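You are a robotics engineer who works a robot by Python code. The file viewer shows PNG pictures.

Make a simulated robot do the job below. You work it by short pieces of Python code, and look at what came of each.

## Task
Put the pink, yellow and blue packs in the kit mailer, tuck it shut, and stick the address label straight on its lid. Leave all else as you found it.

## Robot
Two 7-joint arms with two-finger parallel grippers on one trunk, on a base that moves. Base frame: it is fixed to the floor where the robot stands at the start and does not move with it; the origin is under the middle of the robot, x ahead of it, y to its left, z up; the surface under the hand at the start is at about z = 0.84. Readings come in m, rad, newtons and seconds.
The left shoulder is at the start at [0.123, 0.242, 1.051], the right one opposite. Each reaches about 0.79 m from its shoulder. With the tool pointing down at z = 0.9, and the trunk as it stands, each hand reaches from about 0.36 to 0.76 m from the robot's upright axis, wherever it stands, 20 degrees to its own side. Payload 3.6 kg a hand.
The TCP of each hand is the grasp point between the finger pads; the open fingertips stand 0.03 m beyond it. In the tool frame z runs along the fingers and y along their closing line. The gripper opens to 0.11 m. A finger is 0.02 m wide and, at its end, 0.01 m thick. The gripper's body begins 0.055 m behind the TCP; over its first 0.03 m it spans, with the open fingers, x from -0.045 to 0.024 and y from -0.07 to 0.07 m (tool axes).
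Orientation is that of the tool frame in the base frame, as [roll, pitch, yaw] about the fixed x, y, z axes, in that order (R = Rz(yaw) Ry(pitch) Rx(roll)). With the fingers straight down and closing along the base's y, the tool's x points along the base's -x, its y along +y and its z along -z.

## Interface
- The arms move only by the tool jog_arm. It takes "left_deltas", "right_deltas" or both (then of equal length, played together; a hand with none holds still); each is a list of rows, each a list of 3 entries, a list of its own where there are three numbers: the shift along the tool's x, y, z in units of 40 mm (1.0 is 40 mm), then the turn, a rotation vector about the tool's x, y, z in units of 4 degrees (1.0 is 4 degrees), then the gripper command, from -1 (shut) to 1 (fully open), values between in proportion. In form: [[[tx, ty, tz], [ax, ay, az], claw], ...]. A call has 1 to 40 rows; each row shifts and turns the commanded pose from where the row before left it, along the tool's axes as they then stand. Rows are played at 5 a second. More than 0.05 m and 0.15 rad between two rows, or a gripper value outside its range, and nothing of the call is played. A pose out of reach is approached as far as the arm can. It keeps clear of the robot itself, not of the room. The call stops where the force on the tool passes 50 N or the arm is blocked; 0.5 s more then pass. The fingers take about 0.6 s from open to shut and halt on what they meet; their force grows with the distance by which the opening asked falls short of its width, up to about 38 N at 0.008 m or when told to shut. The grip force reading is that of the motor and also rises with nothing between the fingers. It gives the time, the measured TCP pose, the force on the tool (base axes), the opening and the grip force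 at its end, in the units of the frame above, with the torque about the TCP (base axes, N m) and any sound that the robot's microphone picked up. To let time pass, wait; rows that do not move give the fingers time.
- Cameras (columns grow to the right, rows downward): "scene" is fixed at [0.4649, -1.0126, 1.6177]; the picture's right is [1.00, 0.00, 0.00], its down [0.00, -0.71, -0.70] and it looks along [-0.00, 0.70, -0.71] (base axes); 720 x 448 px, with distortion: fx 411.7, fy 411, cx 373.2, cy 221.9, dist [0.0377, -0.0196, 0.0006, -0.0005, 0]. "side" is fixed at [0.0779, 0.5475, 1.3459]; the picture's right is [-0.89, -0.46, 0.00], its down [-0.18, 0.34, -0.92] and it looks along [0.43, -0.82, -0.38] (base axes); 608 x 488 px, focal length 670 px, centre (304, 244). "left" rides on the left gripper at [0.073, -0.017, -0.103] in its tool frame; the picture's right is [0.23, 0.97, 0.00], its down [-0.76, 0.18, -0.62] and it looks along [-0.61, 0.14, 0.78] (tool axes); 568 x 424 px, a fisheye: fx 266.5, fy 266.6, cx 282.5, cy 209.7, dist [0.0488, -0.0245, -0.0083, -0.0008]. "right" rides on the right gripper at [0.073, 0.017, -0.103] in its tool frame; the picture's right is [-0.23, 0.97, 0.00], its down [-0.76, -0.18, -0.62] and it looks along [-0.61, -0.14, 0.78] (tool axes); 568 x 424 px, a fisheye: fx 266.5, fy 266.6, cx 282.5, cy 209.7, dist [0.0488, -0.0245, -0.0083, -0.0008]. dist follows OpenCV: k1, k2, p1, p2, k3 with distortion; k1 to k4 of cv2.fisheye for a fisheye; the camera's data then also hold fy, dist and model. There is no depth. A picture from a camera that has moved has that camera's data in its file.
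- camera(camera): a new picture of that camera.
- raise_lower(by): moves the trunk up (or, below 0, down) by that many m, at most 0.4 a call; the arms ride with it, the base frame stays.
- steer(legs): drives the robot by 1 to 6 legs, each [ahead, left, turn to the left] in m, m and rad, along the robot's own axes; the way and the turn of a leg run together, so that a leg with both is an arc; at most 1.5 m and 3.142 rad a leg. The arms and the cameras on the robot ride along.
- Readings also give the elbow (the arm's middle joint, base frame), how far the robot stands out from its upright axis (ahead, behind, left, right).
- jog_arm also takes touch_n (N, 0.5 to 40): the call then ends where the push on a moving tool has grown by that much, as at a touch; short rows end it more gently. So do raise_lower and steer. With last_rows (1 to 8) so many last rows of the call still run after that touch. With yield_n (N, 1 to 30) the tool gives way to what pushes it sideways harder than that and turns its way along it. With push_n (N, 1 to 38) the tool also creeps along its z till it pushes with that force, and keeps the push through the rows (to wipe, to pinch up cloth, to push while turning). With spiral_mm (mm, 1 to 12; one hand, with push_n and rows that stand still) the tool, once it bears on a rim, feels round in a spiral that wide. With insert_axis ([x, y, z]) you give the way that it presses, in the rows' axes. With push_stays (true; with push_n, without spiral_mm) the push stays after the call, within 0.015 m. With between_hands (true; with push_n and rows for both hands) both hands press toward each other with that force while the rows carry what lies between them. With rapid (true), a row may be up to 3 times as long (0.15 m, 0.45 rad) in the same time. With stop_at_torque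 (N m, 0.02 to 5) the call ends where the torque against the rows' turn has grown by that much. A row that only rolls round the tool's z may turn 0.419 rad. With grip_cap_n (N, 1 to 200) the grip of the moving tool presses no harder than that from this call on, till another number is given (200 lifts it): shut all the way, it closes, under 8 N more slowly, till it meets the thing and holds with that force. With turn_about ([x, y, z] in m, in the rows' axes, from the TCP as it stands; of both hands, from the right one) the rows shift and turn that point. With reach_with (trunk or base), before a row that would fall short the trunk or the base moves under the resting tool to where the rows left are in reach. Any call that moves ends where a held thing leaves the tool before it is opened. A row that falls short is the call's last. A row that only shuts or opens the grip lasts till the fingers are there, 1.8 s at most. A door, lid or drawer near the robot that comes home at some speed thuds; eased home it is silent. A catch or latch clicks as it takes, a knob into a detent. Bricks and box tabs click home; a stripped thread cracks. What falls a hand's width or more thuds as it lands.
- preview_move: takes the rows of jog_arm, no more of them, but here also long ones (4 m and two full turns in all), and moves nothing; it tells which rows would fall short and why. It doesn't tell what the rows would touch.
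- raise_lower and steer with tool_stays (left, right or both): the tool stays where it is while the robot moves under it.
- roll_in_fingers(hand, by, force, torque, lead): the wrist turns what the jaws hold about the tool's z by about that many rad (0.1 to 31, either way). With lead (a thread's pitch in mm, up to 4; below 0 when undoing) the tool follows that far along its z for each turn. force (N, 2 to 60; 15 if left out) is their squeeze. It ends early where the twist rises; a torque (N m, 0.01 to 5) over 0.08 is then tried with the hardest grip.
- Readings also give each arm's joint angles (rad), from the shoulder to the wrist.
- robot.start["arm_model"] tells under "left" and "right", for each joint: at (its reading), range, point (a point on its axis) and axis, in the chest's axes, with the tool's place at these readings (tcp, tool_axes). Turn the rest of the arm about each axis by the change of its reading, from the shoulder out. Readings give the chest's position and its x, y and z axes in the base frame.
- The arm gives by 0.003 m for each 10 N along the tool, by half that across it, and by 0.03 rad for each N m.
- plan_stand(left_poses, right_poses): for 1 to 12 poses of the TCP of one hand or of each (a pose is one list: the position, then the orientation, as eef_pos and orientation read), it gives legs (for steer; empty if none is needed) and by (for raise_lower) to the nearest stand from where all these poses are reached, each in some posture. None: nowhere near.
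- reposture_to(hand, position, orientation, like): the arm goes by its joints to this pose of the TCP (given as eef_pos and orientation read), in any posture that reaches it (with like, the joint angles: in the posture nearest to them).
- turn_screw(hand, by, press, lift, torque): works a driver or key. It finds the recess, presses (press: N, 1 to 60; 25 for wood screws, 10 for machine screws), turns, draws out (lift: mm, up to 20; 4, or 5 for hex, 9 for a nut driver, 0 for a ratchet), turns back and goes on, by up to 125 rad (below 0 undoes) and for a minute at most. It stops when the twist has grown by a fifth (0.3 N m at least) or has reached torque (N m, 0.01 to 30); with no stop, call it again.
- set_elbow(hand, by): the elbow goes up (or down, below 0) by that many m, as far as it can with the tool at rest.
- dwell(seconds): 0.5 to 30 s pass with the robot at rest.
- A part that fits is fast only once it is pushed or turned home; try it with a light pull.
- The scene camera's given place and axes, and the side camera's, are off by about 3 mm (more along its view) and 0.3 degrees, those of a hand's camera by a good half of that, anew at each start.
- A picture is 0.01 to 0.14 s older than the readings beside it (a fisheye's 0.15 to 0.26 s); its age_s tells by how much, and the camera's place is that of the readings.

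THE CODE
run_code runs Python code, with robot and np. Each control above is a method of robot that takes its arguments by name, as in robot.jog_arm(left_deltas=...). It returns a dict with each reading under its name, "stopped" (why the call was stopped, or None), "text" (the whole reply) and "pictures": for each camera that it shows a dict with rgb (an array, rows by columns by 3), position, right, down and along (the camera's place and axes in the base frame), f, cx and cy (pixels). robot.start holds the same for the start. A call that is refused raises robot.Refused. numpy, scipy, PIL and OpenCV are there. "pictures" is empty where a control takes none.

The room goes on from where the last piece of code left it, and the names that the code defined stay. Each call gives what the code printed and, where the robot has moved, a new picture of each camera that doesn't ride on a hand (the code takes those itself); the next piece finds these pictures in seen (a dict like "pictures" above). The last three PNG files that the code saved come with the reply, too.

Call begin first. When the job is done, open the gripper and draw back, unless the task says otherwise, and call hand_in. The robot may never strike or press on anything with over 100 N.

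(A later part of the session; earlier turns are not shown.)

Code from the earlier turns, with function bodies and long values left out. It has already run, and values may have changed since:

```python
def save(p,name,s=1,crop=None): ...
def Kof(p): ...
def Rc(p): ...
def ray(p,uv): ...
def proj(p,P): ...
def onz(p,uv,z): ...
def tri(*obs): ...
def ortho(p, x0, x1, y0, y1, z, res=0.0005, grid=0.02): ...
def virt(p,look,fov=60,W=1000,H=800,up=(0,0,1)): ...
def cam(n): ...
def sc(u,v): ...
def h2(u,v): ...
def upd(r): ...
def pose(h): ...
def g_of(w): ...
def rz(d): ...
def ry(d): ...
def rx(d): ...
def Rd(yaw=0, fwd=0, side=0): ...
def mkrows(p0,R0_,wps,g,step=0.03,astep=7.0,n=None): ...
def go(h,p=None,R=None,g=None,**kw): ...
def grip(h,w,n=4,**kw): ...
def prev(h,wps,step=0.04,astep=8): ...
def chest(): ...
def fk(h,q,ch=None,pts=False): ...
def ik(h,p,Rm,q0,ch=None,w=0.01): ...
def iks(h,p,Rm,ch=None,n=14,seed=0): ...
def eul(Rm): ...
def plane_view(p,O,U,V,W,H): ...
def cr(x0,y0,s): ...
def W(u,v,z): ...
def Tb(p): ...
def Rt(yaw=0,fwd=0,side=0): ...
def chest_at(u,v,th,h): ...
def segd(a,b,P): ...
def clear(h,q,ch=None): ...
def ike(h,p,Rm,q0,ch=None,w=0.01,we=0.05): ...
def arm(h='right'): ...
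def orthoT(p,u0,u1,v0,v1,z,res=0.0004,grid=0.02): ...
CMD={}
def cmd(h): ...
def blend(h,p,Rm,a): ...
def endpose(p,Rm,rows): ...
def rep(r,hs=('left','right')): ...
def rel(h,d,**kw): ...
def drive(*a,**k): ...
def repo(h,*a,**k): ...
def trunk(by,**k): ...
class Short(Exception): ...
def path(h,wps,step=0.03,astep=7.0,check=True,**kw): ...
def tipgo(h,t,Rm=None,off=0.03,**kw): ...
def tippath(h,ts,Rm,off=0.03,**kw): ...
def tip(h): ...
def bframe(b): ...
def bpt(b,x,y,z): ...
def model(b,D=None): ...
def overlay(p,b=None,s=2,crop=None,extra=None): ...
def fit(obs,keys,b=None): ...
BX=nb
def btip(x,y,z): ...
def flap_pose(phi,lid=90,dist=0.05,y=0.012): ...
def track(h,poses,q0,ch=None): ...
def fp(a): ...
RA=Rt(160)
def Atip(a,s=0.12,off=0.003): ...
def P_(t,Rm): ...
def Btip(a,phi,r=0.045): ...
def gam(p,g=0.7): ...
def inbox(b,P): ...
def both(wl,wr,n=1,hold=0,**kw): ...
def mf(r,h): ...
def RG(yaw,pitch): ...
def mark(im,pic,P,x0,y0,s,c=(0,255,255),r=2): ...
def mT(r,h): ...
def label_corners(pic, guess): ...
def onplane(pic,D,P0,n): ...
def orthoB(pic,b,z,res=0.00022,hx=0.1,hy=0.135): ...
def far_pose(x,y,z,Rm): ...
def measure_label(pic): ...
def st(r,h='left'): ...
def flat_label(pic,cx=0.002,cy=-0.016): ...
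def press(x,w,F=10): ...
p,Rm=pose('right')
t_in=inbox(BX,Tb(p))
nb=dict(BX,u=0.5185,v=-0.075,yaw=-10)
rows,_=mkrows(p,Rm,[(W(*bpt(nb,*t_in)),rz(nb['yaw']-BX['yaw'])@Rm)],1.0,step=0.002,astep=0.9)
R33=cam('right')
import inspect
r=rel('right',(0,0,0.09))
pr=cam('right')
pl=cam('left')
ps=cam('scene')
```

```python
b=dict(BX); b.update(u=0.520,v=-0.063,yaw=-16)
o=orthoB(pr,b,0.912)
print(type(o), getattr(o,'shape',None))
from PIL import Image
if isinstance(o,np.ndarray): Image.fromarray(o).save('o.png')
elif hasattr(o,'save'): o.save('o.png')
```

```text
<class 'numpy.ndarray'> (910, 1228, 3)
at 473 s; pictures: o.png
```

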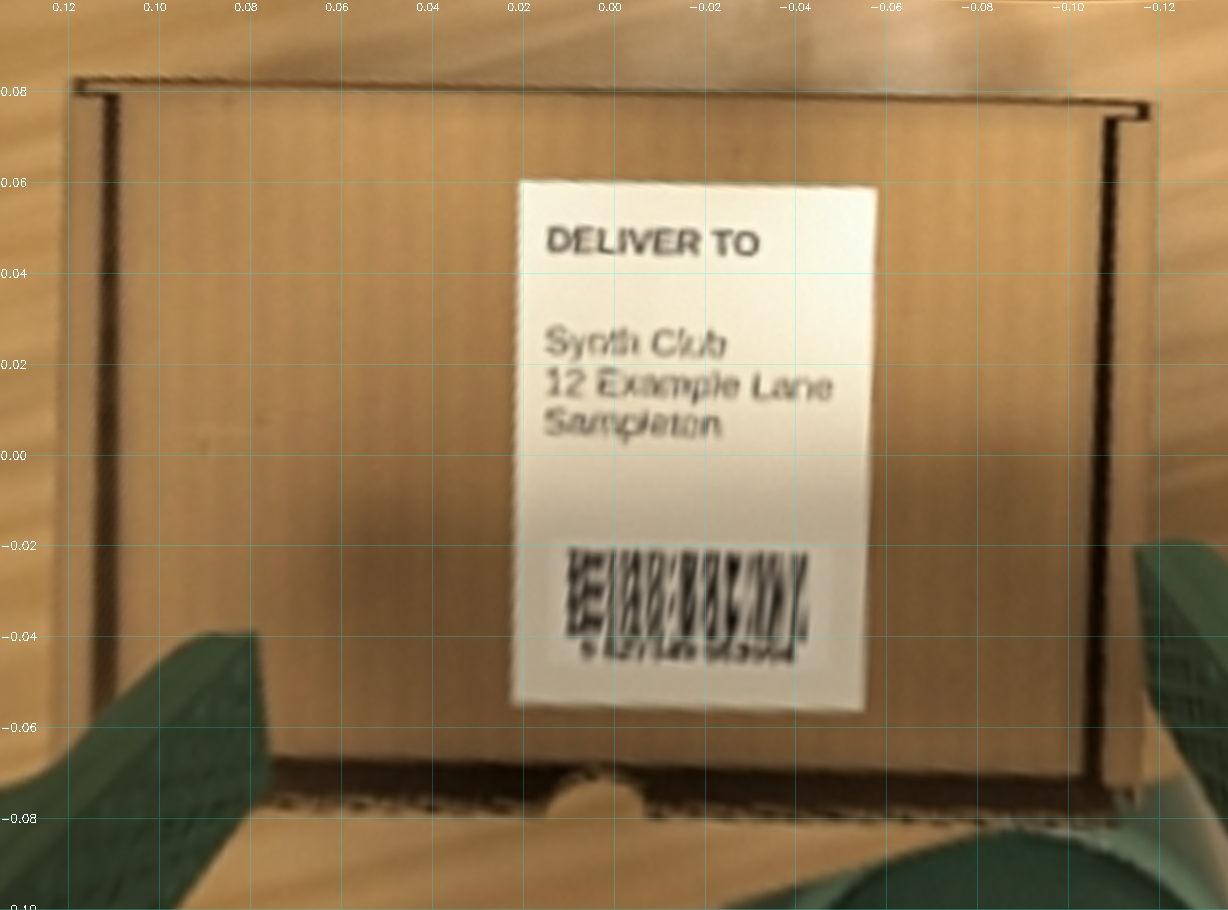

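```python
r=robot.raise_lower(by=0.06); print(r['text'][:600])
CMD.clear() if isinstance(CMD,dict) else None
r=robot.steer(legs=[[-0.22,0,0]]); print(r['text'][:900])
r=robot.dwell(seconds=5)
print(r['text'][:1500])
```

```text
time_s: 474.5
left_eef_pos: [0.4463, 0.0782, 1.058]
left_orientation: [1.923, 0.001, 1.183]
left_force: [-0.2, -0.5, -0.2]
left_torque: [0.01, -0.01, -0.05]
left_grip_width: 0.1101
left_grasp_force: 0.0
left_joint angles: [0.63, 0.92, -1.051, 2.262, 0.182, -0.969, -0.211]
left_elbow: [0.1312, 0.3939, 1.1211]
right_eef_pos: [0.4838, -0.1988, 1.0994]
right_orientation: [3.137, 0.0, -0.393]
right_force: [0.4, -0.2, -0.2]
right_torque: [-0.02, -0.01, 0.0]
right_grip_width: 0.1099
right_grasp_force: 0.1
right_joint angles: [1.669, 0.518, -1.6, 1.59, -2.154, 1.892, 0.904]
right_elbow: [0.3297, -0.44
time_s: 476.0
left_eef_pos: [0.2249, 0.0661, 1.0611]
left_orientation: [1.92, -0.001, 1.181]
left_force: [-0.6, 0.8, 0.0]
left_torque: [0.0, 0.01, 0.04]
left_grip_width: 0.1101
left_grasp_force: 0.0
left_joint angles: [0.632, 0.92, -1.051, 2.264, 0.18, -0.97, -0.209]
left_elbow: [-0.0876, 0.3819, 1.118]
right_eef_pos: [0.2614, -0.2101, 1.1029]
right_orientation: [3.139, -0.002, -0.398]
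right_force: [-0.8, -0.4, 0.0]
right_torque: [0.0, -0.03, -0.03]
right_grip_width: 0.1099
right_grasp_force: 0.0
right_joint angles: [1.67, 0.52, -1.6, 1.592, -2.155, 1.892, 0.904]
right_elbow: [0.1133, -0.456, 1.2987]
trunk travel left (down, up): [-0.403, 0.36]
robot x, y, heading: [-0.2333, -0.0981, 0.049]
stands out: [0.576, 0.321, 0.547, 0.436]
chest position: [-0.2125, -0.0978, 1.29]
chest axes: [[0.9967, 0.0438, -0.0684], [-0.0439, 0.999, -0.0001], [0.0683, 0.0031, 0.9977]]
time_s: 481.0
left_eef_pos: [0.228, 0.0665, 1.0593]
left_orientation: [1.92, -0.001, 1.18]
left_force: [0.5, -0.4, 0.3]
left_mean force: [0.03, 0.05, 0.11]
left_torque: [0.01, 0.0, 0.01]
left_grip_width: 0.1101
left_grasp_force: 0.1
left_joint angles: [0.632, 0.92, -1.051, 2.264, 0.182, -0.969, -0.209]
left_elbow: [-0.0879, 0.3851, 1.1196]
right_eef_pos: [0.2654, -0.2097, 1.1021]
right_orientation: [3.138, 0.001, -0.394]
right_force: [-0.3, 0.3, -0.7]
right_mean force: [0.19, 0.06, -0.03]
right_torque: [0.02, 0.0, 0.0]
right_grip_width: 0.1099
right_grasp_force: 0.1
right_joint angles: [1.67, 0.52, -1.6, 1.59, -2.154, 1.894, 0.904]
right_elbow: [0.1131, -0.4534, 1.2964]
trunk travel left (down, up): [-0.403, 0.36]
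robot x, y, heading: [-0.2359, -0.0995, 0.038]
stands out: [0.58, 0.321, 0.547, 0.436]
chest position: [-0.2076, -0.0977, 1.2899]
chest axes: [[0.9965, 0.0438, -0.0714], [-0.044, 0.999, 0.0], [0.0714, 0.0032, 0.9974]]
at 481 s; pictures: scene, side
```

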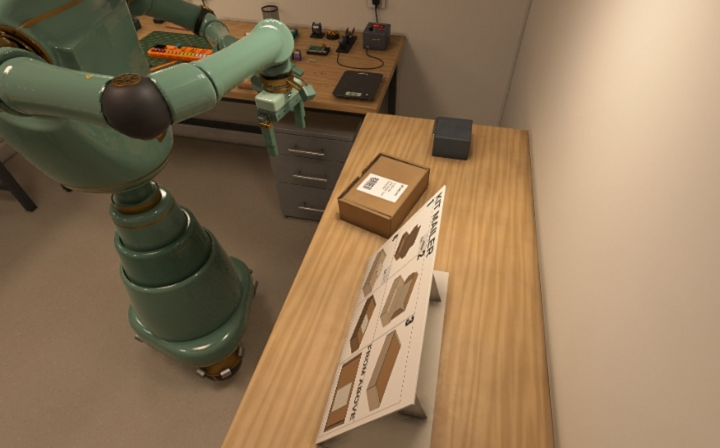

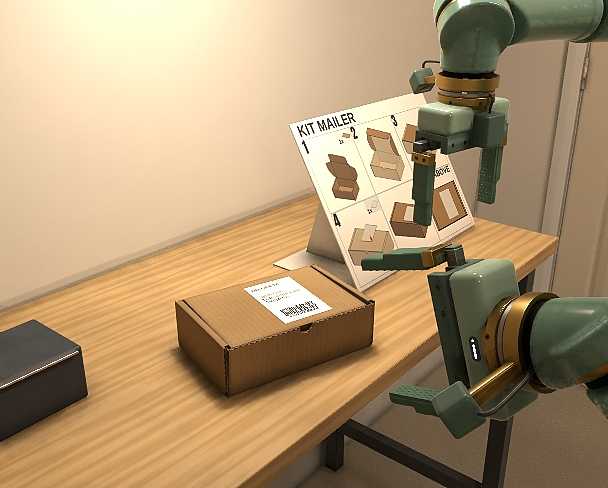

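```python
p=cam('side'); save(p,'s2.png',4,(160,245,400,410))
a=robot.start['pictures']
from PIL import Image
Image.fromarray(np.vstack([a['scene']['rgb'],cam('scene')['rgb']])).save('cmp.png')
Image.fromarray(np.hstack([a['side']['rgb'],p['rgb']])).save('cmp2.png')
```

```text
at 481 s; pictures: s2.png, cmp.png, cmp2.png
```

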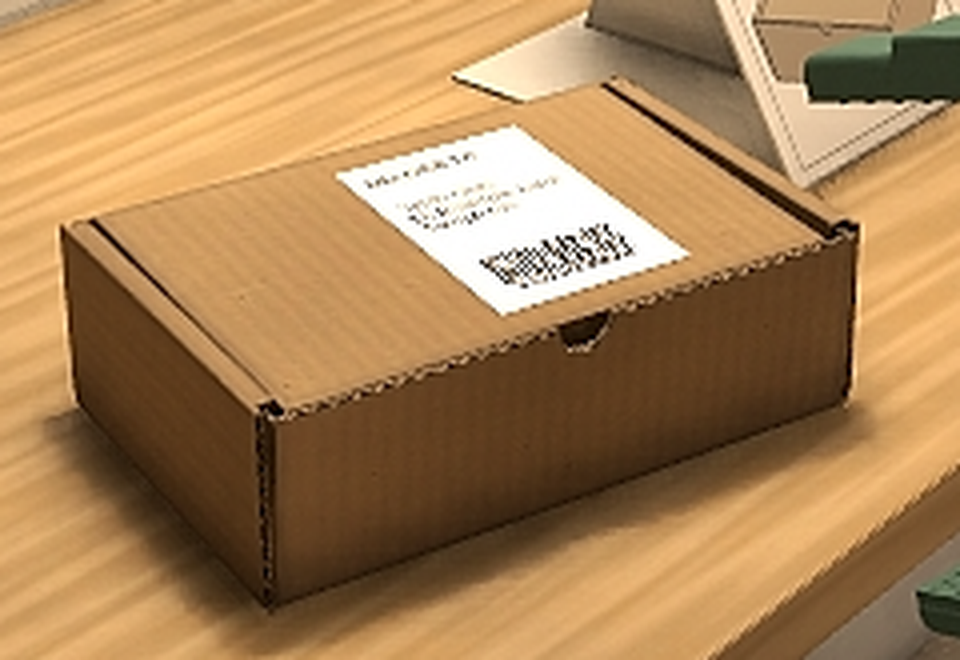

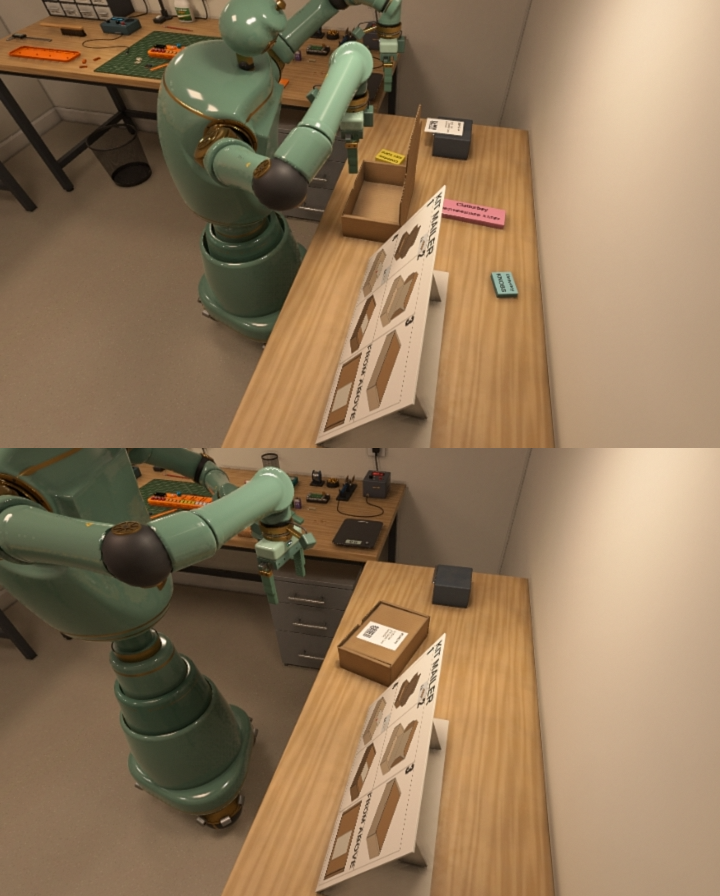

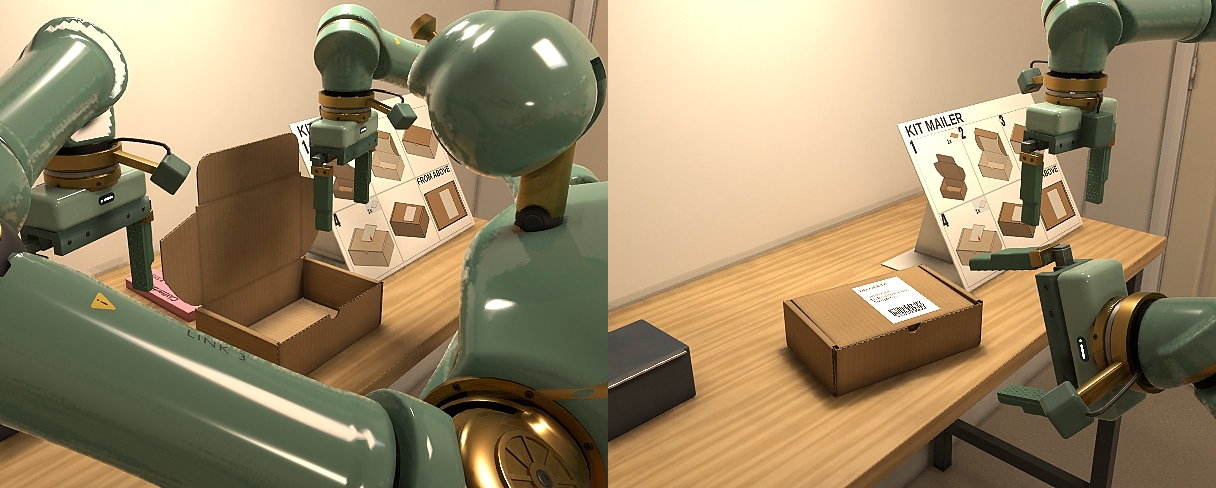

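Request:
hand_in()

```text
Handed in.
```

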